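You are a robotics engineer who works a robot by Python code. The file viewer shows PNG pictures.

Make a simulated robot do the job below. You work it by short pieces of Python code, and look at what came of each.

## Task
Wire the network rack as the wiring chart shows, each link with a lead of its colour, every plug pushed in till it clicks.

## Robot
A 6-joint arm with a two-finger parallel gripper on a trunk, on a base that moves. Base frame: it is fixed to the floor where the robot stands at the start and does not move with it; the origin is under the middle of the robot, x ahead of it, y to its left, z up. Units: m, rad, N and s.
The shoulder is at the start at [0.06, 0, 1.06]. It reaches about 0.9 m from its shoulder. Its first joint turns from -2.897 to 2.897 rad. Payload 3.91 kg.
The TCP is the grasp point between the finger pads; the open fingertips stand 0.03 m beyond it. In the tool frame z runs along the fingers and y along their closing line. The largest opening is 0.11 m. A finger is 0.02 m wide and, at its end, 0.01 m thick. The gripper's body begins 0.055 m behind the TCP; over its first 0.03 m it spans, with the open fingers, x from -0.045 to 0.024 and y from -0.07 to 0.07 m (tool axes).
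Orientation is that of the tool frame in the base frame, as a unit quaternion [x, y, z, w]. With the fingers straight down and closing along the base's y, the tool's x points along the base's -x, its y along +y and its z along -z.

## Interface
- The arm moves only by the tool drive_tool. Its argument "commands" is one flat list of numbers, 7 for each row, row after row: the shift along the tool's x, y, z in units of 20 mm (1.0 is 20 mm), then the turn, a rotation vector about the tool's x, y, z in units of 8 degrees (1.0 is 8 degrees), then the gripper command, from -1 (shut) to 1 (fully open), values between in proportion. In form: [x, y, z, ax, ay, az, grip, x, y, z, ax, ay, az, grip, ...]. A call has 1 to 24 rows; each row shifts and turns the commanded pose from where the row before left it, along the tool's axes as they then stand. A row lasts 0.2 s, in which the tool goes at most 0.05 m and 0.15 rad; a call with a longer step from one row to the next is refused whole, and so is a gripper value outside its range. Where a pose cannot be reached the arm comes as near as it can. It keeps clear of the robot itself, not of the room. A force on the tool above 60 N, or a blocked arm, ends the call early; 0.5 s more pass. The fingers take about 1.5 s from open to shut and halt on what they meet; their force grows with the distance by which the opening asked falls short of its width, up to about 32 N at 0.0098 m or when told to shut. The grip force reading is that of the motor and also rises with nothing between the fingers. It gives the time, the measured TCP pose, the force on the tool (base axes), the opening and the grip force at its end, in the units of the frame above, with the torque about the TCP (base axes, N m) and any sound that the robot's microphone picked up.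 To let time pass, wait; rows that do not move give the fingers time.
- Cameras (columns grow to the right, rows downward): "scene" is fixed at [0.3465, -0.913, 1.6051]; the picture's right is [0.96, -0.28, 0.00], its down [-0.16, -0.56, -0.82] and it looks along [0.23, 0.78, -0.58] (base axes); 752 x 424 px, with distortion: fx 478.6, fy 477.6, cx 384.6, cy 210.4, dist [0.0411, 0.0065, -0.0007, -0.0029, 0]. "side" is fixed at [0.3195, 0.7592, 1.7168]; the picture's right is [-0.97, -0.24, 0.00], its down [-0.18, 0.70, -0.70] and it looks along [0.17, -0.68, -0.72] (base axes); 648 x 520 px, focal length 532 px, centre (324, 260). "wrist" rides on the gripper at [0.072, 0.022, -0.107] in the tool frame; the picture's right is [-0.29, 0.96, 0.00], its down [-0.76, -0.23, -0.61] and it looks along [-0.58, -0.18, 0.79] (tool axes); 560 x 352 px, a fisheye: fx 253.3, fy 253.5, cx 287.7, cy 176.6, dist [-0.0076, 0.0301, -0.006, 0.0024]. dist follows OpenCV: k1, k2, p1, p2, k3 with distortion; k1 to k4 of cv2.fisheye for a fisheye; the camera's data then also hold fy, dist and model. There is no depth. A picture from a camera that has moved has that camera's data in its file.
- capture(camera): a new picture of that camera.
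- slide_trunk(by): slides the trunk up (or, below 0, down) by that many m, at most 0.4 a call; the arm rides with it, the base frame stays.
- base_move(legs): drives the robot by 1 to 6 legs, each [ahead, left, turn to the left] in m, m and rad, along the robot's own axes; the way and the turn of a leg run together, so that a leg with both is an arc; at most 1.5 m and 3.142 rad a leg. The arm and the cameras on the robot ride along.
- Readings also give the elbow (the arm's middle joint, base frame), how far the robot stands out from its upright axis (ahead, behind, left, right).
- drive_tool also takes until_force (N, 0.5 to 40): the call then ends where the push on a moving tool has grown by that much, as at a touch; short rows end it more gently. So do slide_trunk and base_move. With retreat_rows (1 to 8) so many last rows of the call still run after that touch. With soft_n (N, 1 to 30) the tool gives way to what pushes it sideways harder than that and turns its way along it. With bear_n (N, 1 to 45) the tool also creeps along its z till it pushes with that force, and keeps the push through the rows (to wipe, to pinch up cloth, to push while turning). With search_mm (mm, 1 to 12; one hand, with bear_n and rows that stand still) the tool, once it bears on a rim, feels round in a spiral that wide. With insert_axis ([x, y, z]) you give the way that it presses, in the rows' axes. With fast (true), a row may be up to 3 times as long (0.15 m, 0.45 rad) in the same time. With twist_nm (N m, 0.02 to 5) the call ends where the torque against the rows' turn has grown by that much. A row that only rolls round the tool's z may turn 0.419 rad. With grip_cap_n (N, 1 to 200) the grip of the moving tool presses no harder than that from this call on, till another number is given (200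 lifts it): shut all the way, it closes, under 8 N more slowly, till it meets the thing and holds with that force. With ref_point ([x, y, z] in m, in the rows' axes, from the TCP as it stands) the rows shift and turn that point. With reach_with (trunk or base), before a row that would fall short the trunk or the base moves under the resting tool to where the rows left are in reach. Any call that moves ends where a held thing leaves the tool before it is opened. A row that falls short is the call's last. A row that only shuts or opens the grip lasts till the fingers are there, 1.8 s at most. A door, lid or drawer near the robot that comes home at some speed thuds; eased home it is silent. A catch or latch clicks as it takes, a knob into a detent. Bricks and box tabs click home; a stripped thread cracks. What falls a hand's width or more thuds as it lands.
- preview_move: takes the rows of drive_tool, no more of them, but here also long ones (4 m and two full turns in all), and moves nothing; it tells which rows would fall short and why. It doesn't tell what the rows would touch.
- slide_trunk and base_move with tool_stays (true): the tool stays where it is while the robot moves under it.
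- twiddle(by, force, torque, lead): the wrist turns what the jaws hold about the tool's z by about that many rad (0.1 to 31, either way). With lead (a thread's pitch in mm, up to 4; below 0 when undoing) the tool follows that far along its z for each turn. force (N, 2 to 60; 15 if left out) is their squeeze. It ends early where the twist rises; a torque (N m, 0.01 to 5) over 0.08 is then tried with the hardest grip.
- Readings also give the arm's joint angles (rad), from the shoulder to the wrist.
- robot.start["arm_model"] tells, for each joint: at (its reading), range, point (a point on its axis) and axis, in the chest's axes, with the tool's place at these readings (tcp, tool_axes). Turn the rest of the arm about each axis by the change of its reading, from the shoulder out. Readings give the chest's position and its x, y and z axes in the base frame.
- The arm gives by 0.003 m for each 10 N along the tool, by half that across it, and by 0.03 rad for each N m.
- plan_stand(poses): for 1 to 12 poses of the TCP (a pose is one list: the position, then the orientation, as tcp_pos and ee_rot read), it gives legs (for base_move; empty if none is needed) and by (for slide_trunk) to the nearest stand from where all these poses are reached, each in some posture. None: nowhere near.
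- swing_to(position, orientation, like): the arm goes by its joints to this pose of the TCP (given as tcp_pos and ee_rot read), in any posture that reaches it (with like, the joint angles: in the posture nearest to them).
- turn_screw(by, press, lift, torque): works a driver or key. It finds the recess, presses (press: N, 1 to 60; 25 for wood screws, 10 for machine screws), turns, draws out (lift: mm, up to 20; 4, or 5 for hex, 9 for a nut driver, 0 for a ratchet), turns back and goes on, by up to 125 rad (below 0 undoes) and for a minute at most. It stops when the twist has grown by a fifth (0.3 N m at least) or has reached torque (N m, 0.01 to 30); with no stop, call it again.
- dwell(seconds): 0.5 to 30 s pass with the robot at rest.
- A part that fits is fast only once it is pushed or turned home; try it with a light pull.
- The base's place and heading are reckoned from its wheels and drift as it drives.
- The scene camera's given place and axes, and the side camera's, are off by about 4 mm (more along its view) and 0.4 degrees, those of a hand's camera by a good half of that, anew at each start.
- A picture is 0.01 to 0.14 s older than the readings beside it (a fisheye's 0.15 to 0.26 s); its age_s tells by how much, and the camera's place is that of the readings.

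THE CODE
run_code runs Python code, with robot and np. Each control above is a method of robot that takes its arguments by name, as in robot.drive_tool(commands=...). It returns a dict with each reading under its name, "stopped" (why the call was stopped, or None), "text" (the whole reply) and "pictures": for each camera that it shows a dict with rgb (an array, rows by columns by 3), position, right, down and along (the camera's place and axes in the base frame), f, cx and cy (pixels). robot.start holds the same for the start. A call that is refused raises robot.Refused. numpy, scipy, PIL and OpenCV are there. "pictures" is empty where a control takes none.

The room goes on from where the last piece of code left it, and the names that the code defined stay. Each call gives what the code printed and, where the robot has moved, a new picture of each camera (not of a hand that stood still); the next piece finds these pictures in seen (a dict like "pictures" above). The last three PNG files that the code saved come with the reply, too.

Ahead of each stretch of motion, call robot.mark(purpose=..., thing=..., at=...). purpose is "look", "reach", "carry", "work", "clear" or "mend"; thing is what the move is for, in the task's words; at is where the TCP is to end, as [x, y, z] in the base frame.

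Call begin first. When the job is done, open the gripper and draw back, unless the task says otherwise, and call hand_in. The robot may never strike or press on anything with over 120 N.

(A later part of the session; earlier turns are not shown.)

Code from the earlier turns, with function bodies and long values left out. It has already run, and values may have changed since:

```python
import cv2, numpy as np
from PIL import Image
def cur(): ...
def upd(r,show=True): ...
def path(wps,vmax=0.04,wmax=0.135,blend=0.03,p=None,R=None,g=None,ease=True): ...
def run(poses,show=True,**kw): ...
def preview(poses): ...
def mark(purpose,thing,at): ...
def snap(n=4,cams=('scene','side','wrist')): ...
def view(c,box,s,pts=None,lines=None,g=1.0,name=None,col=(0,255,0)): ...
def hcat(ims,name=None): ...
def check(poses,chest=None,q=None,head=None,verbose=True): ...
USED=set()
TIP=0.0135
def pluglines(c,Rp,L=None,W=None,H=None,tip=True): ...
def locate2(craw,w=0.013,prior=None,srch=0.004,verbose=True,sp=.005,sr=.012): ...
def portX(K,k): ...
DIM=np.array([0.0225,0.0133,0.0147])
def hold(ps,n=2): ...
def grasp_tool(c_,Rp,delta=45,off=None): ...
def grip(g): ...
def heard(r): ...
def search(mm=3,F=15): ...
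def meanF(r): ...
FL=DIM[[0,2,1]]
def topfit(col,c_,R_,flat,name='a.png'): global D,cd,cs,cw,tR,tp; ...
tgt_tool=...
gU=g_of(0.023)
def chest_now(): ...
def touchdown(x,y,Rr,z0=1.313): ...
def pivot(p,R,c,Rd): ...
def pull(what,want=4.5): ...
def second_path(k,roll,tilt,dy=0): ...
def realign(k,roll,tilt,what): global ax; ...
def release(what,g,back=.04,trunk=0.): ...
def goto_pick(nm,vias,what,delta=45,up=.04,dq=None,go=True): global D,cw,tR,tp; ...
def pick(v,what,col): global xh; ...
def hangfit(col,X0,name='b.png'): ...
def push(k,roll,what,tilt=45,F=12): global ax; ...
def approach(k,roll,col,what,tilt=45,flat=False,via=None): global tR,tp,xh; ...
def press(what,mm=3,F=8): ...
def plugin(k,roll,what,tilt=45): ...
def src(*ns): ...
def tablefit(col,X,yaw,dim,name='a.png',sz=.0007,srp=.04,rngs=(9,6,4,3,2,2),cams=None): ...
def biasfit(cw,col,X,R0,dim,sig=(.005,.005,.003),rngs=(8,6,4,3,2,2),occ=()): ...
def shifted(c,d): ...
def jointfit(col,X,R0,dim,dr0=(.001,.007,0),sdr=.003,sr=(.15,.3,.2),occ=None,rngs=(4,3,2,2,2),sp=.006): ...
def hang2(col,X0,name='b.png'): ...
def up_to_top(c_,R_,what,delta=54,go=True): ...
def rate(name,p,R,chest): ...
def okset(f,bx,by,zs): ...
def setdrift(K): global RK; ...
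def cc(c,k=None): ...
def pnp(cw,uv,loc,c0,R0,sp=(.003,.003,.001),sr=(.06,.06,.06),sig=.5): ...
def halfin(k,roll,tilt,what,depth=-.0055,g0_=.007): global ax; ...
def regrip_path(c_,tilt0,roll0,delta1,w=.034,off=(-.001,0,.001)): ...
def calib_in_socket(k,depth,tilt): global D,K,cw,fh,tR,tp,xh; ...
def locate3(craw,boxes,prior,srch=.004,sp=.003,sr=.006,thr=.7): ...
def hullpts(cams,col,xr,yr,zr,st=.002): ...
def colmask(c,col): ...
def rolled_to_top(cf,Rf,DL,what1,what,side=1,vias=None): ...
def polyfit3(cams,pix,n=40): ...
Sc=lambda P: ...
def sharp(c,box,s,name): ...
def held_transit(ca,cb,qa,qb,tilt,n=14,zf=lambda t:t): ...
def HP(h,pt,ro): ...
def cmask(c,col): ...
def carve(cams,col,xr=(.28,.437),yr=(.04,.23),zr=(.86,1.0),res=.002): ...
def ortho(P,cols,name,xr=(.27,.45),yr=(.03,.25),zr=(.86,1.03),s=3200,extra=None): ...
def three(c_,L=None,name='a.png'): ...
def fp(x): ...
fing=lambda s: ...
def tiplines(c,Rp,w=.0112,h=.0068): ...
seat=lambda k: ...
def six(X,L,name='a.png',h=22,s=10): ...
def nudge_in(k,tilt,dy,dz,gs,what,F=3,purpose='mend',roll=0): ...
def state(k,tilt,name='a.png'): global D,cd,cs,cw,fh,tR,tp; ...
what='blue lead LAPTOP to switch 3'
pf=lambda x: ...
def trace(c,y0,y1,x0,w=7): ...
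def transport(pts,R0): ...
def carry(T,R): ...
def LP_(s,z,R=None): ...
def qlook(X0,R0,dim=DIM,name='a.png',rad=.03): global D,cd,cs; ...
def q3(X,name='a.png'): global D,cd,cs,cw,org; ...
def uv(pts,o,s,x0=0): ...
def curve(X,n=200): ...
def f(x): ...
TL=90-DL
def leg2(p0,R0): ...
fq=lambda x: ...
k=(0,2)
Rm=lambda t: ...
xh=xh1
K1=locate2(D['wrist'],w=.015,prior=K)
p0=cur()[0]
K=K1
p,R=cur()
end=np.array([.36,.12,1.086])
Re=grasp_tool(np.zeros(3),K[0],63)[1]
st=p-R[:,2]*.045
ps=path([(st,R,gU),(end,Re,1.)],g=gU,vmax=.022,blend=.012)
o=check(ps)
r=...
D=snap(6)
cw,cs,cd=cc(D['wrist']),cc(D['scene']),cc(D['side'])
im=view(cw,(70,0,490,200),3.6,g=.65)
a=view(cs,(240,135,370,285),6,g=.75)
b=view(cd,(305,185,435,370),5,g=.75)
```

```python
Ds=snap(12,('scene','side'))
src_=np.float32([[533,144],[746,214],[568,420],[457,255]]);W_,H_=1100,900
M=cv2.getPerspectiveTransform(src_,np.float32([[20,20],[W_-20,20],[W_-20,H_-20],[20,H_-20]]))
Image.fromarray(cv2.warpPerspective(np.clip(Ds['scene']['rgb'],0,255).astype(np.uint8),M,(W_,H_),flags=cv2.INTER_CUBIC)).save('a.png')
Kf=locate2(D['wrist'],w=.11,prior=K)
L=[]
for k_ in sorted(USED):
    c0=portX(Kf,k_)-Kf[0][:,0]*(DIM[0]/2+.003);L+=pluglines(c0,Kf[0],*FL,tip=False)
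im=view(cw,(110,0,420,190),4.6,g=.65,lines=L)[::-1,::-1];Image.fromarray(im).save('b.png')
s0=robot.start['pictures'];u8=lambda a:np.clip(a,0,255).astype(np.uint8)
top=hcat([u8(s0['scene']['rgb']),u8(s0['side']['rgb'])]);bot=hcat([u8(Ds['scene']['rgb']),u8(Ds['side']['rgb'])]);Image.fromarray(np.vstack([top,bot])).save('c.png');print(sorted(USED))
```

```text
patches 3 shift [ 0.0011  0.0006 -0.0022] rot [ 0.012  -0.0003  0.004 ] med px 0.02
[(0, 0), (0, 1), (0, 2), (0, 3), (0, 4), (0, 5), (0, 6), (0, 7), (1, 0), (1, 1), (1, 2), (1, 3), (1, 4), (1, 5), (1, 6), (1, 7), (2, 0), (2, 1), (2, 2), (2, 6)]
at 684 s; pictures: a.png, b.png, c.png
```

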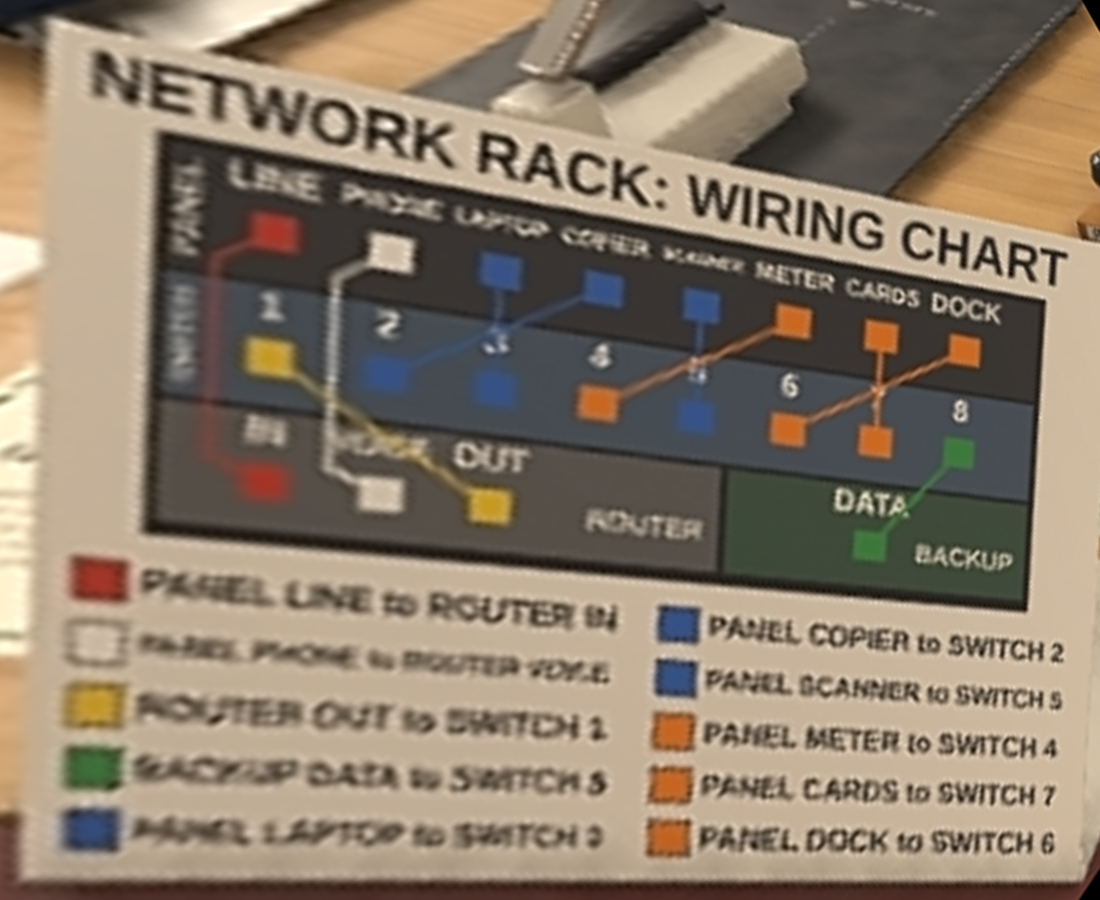

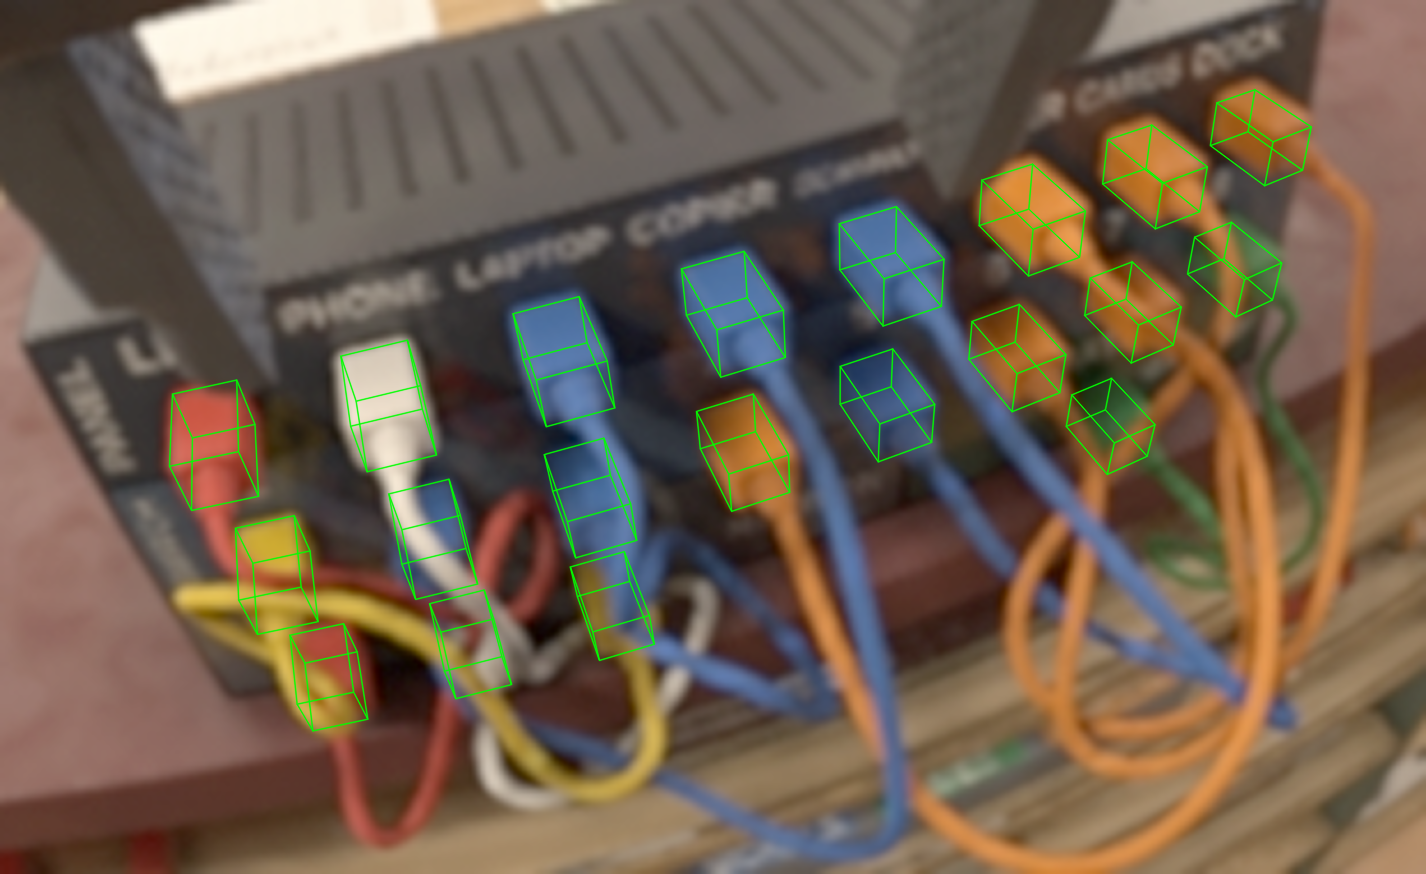

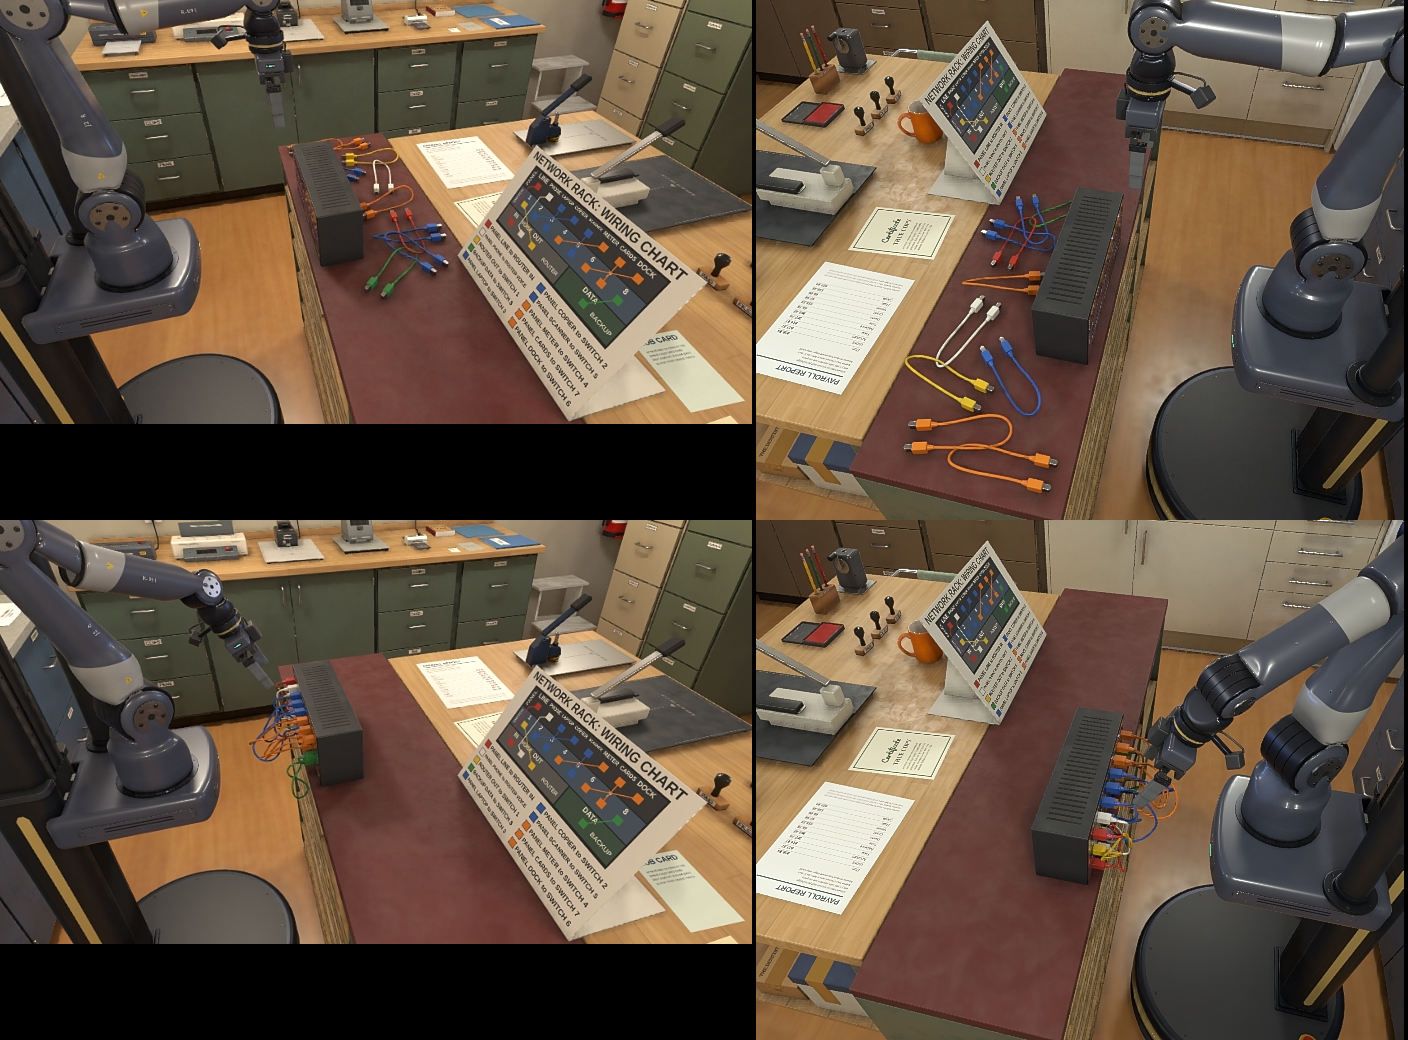

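```python
mark('clear','network rack',cur()[0]+[0,0,.055])
r=upd(robot.slide_trunk(by=.055))
Ds=snap(8,('scene',));view(cc(Ds['scene']),(630,320,752,420),8,name='a.png');
```

```text
t 684.8 p [0.3566 0.1202 1.1404] F [-0.1, -0.1, -0.2] w 0.1101 gf 0.1 q [-0.607, -0.199, 0.0, 2.192, -0.353, 0.792, 0.799] | stop: None []
at 685 s; pictures: scene, wrist, side, a.png
```

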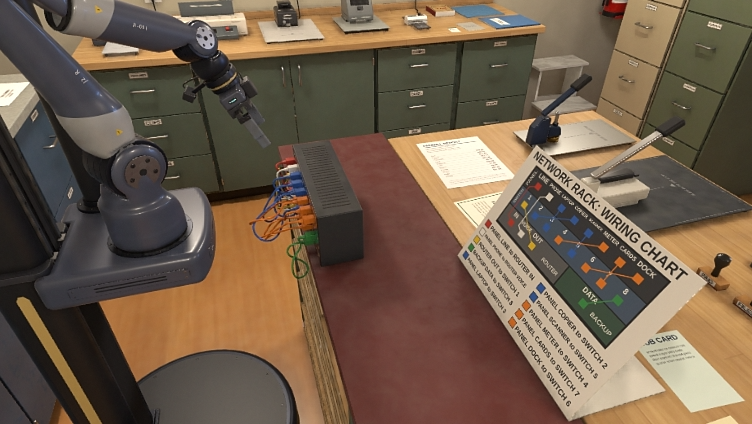

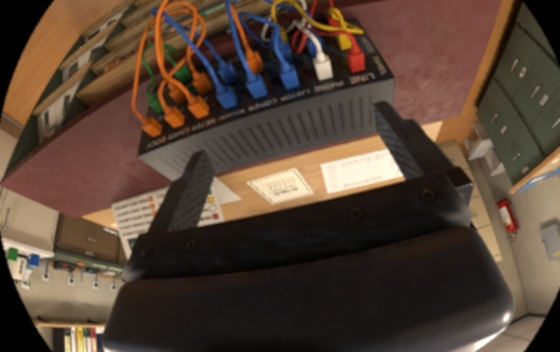

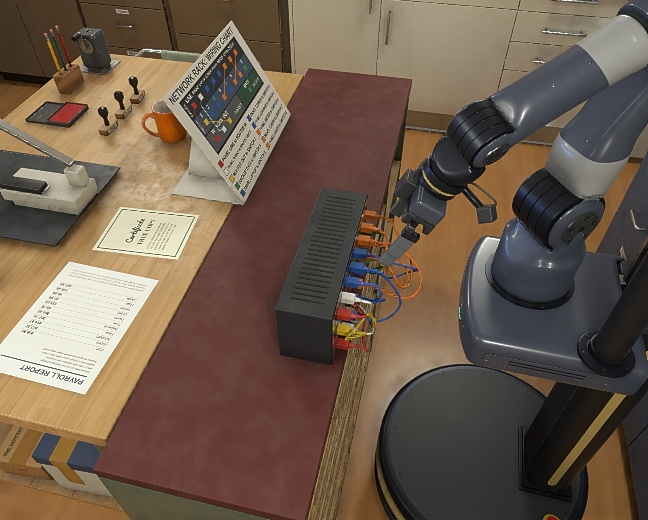

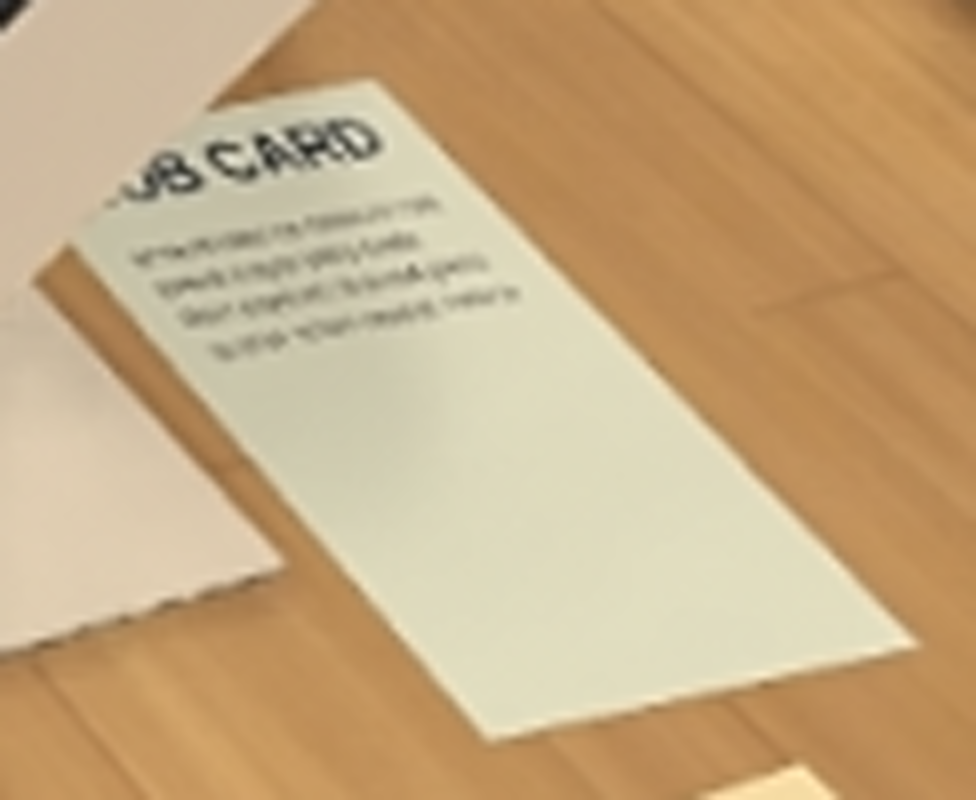

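Request:
hand_in()

```text
Handed in.
```

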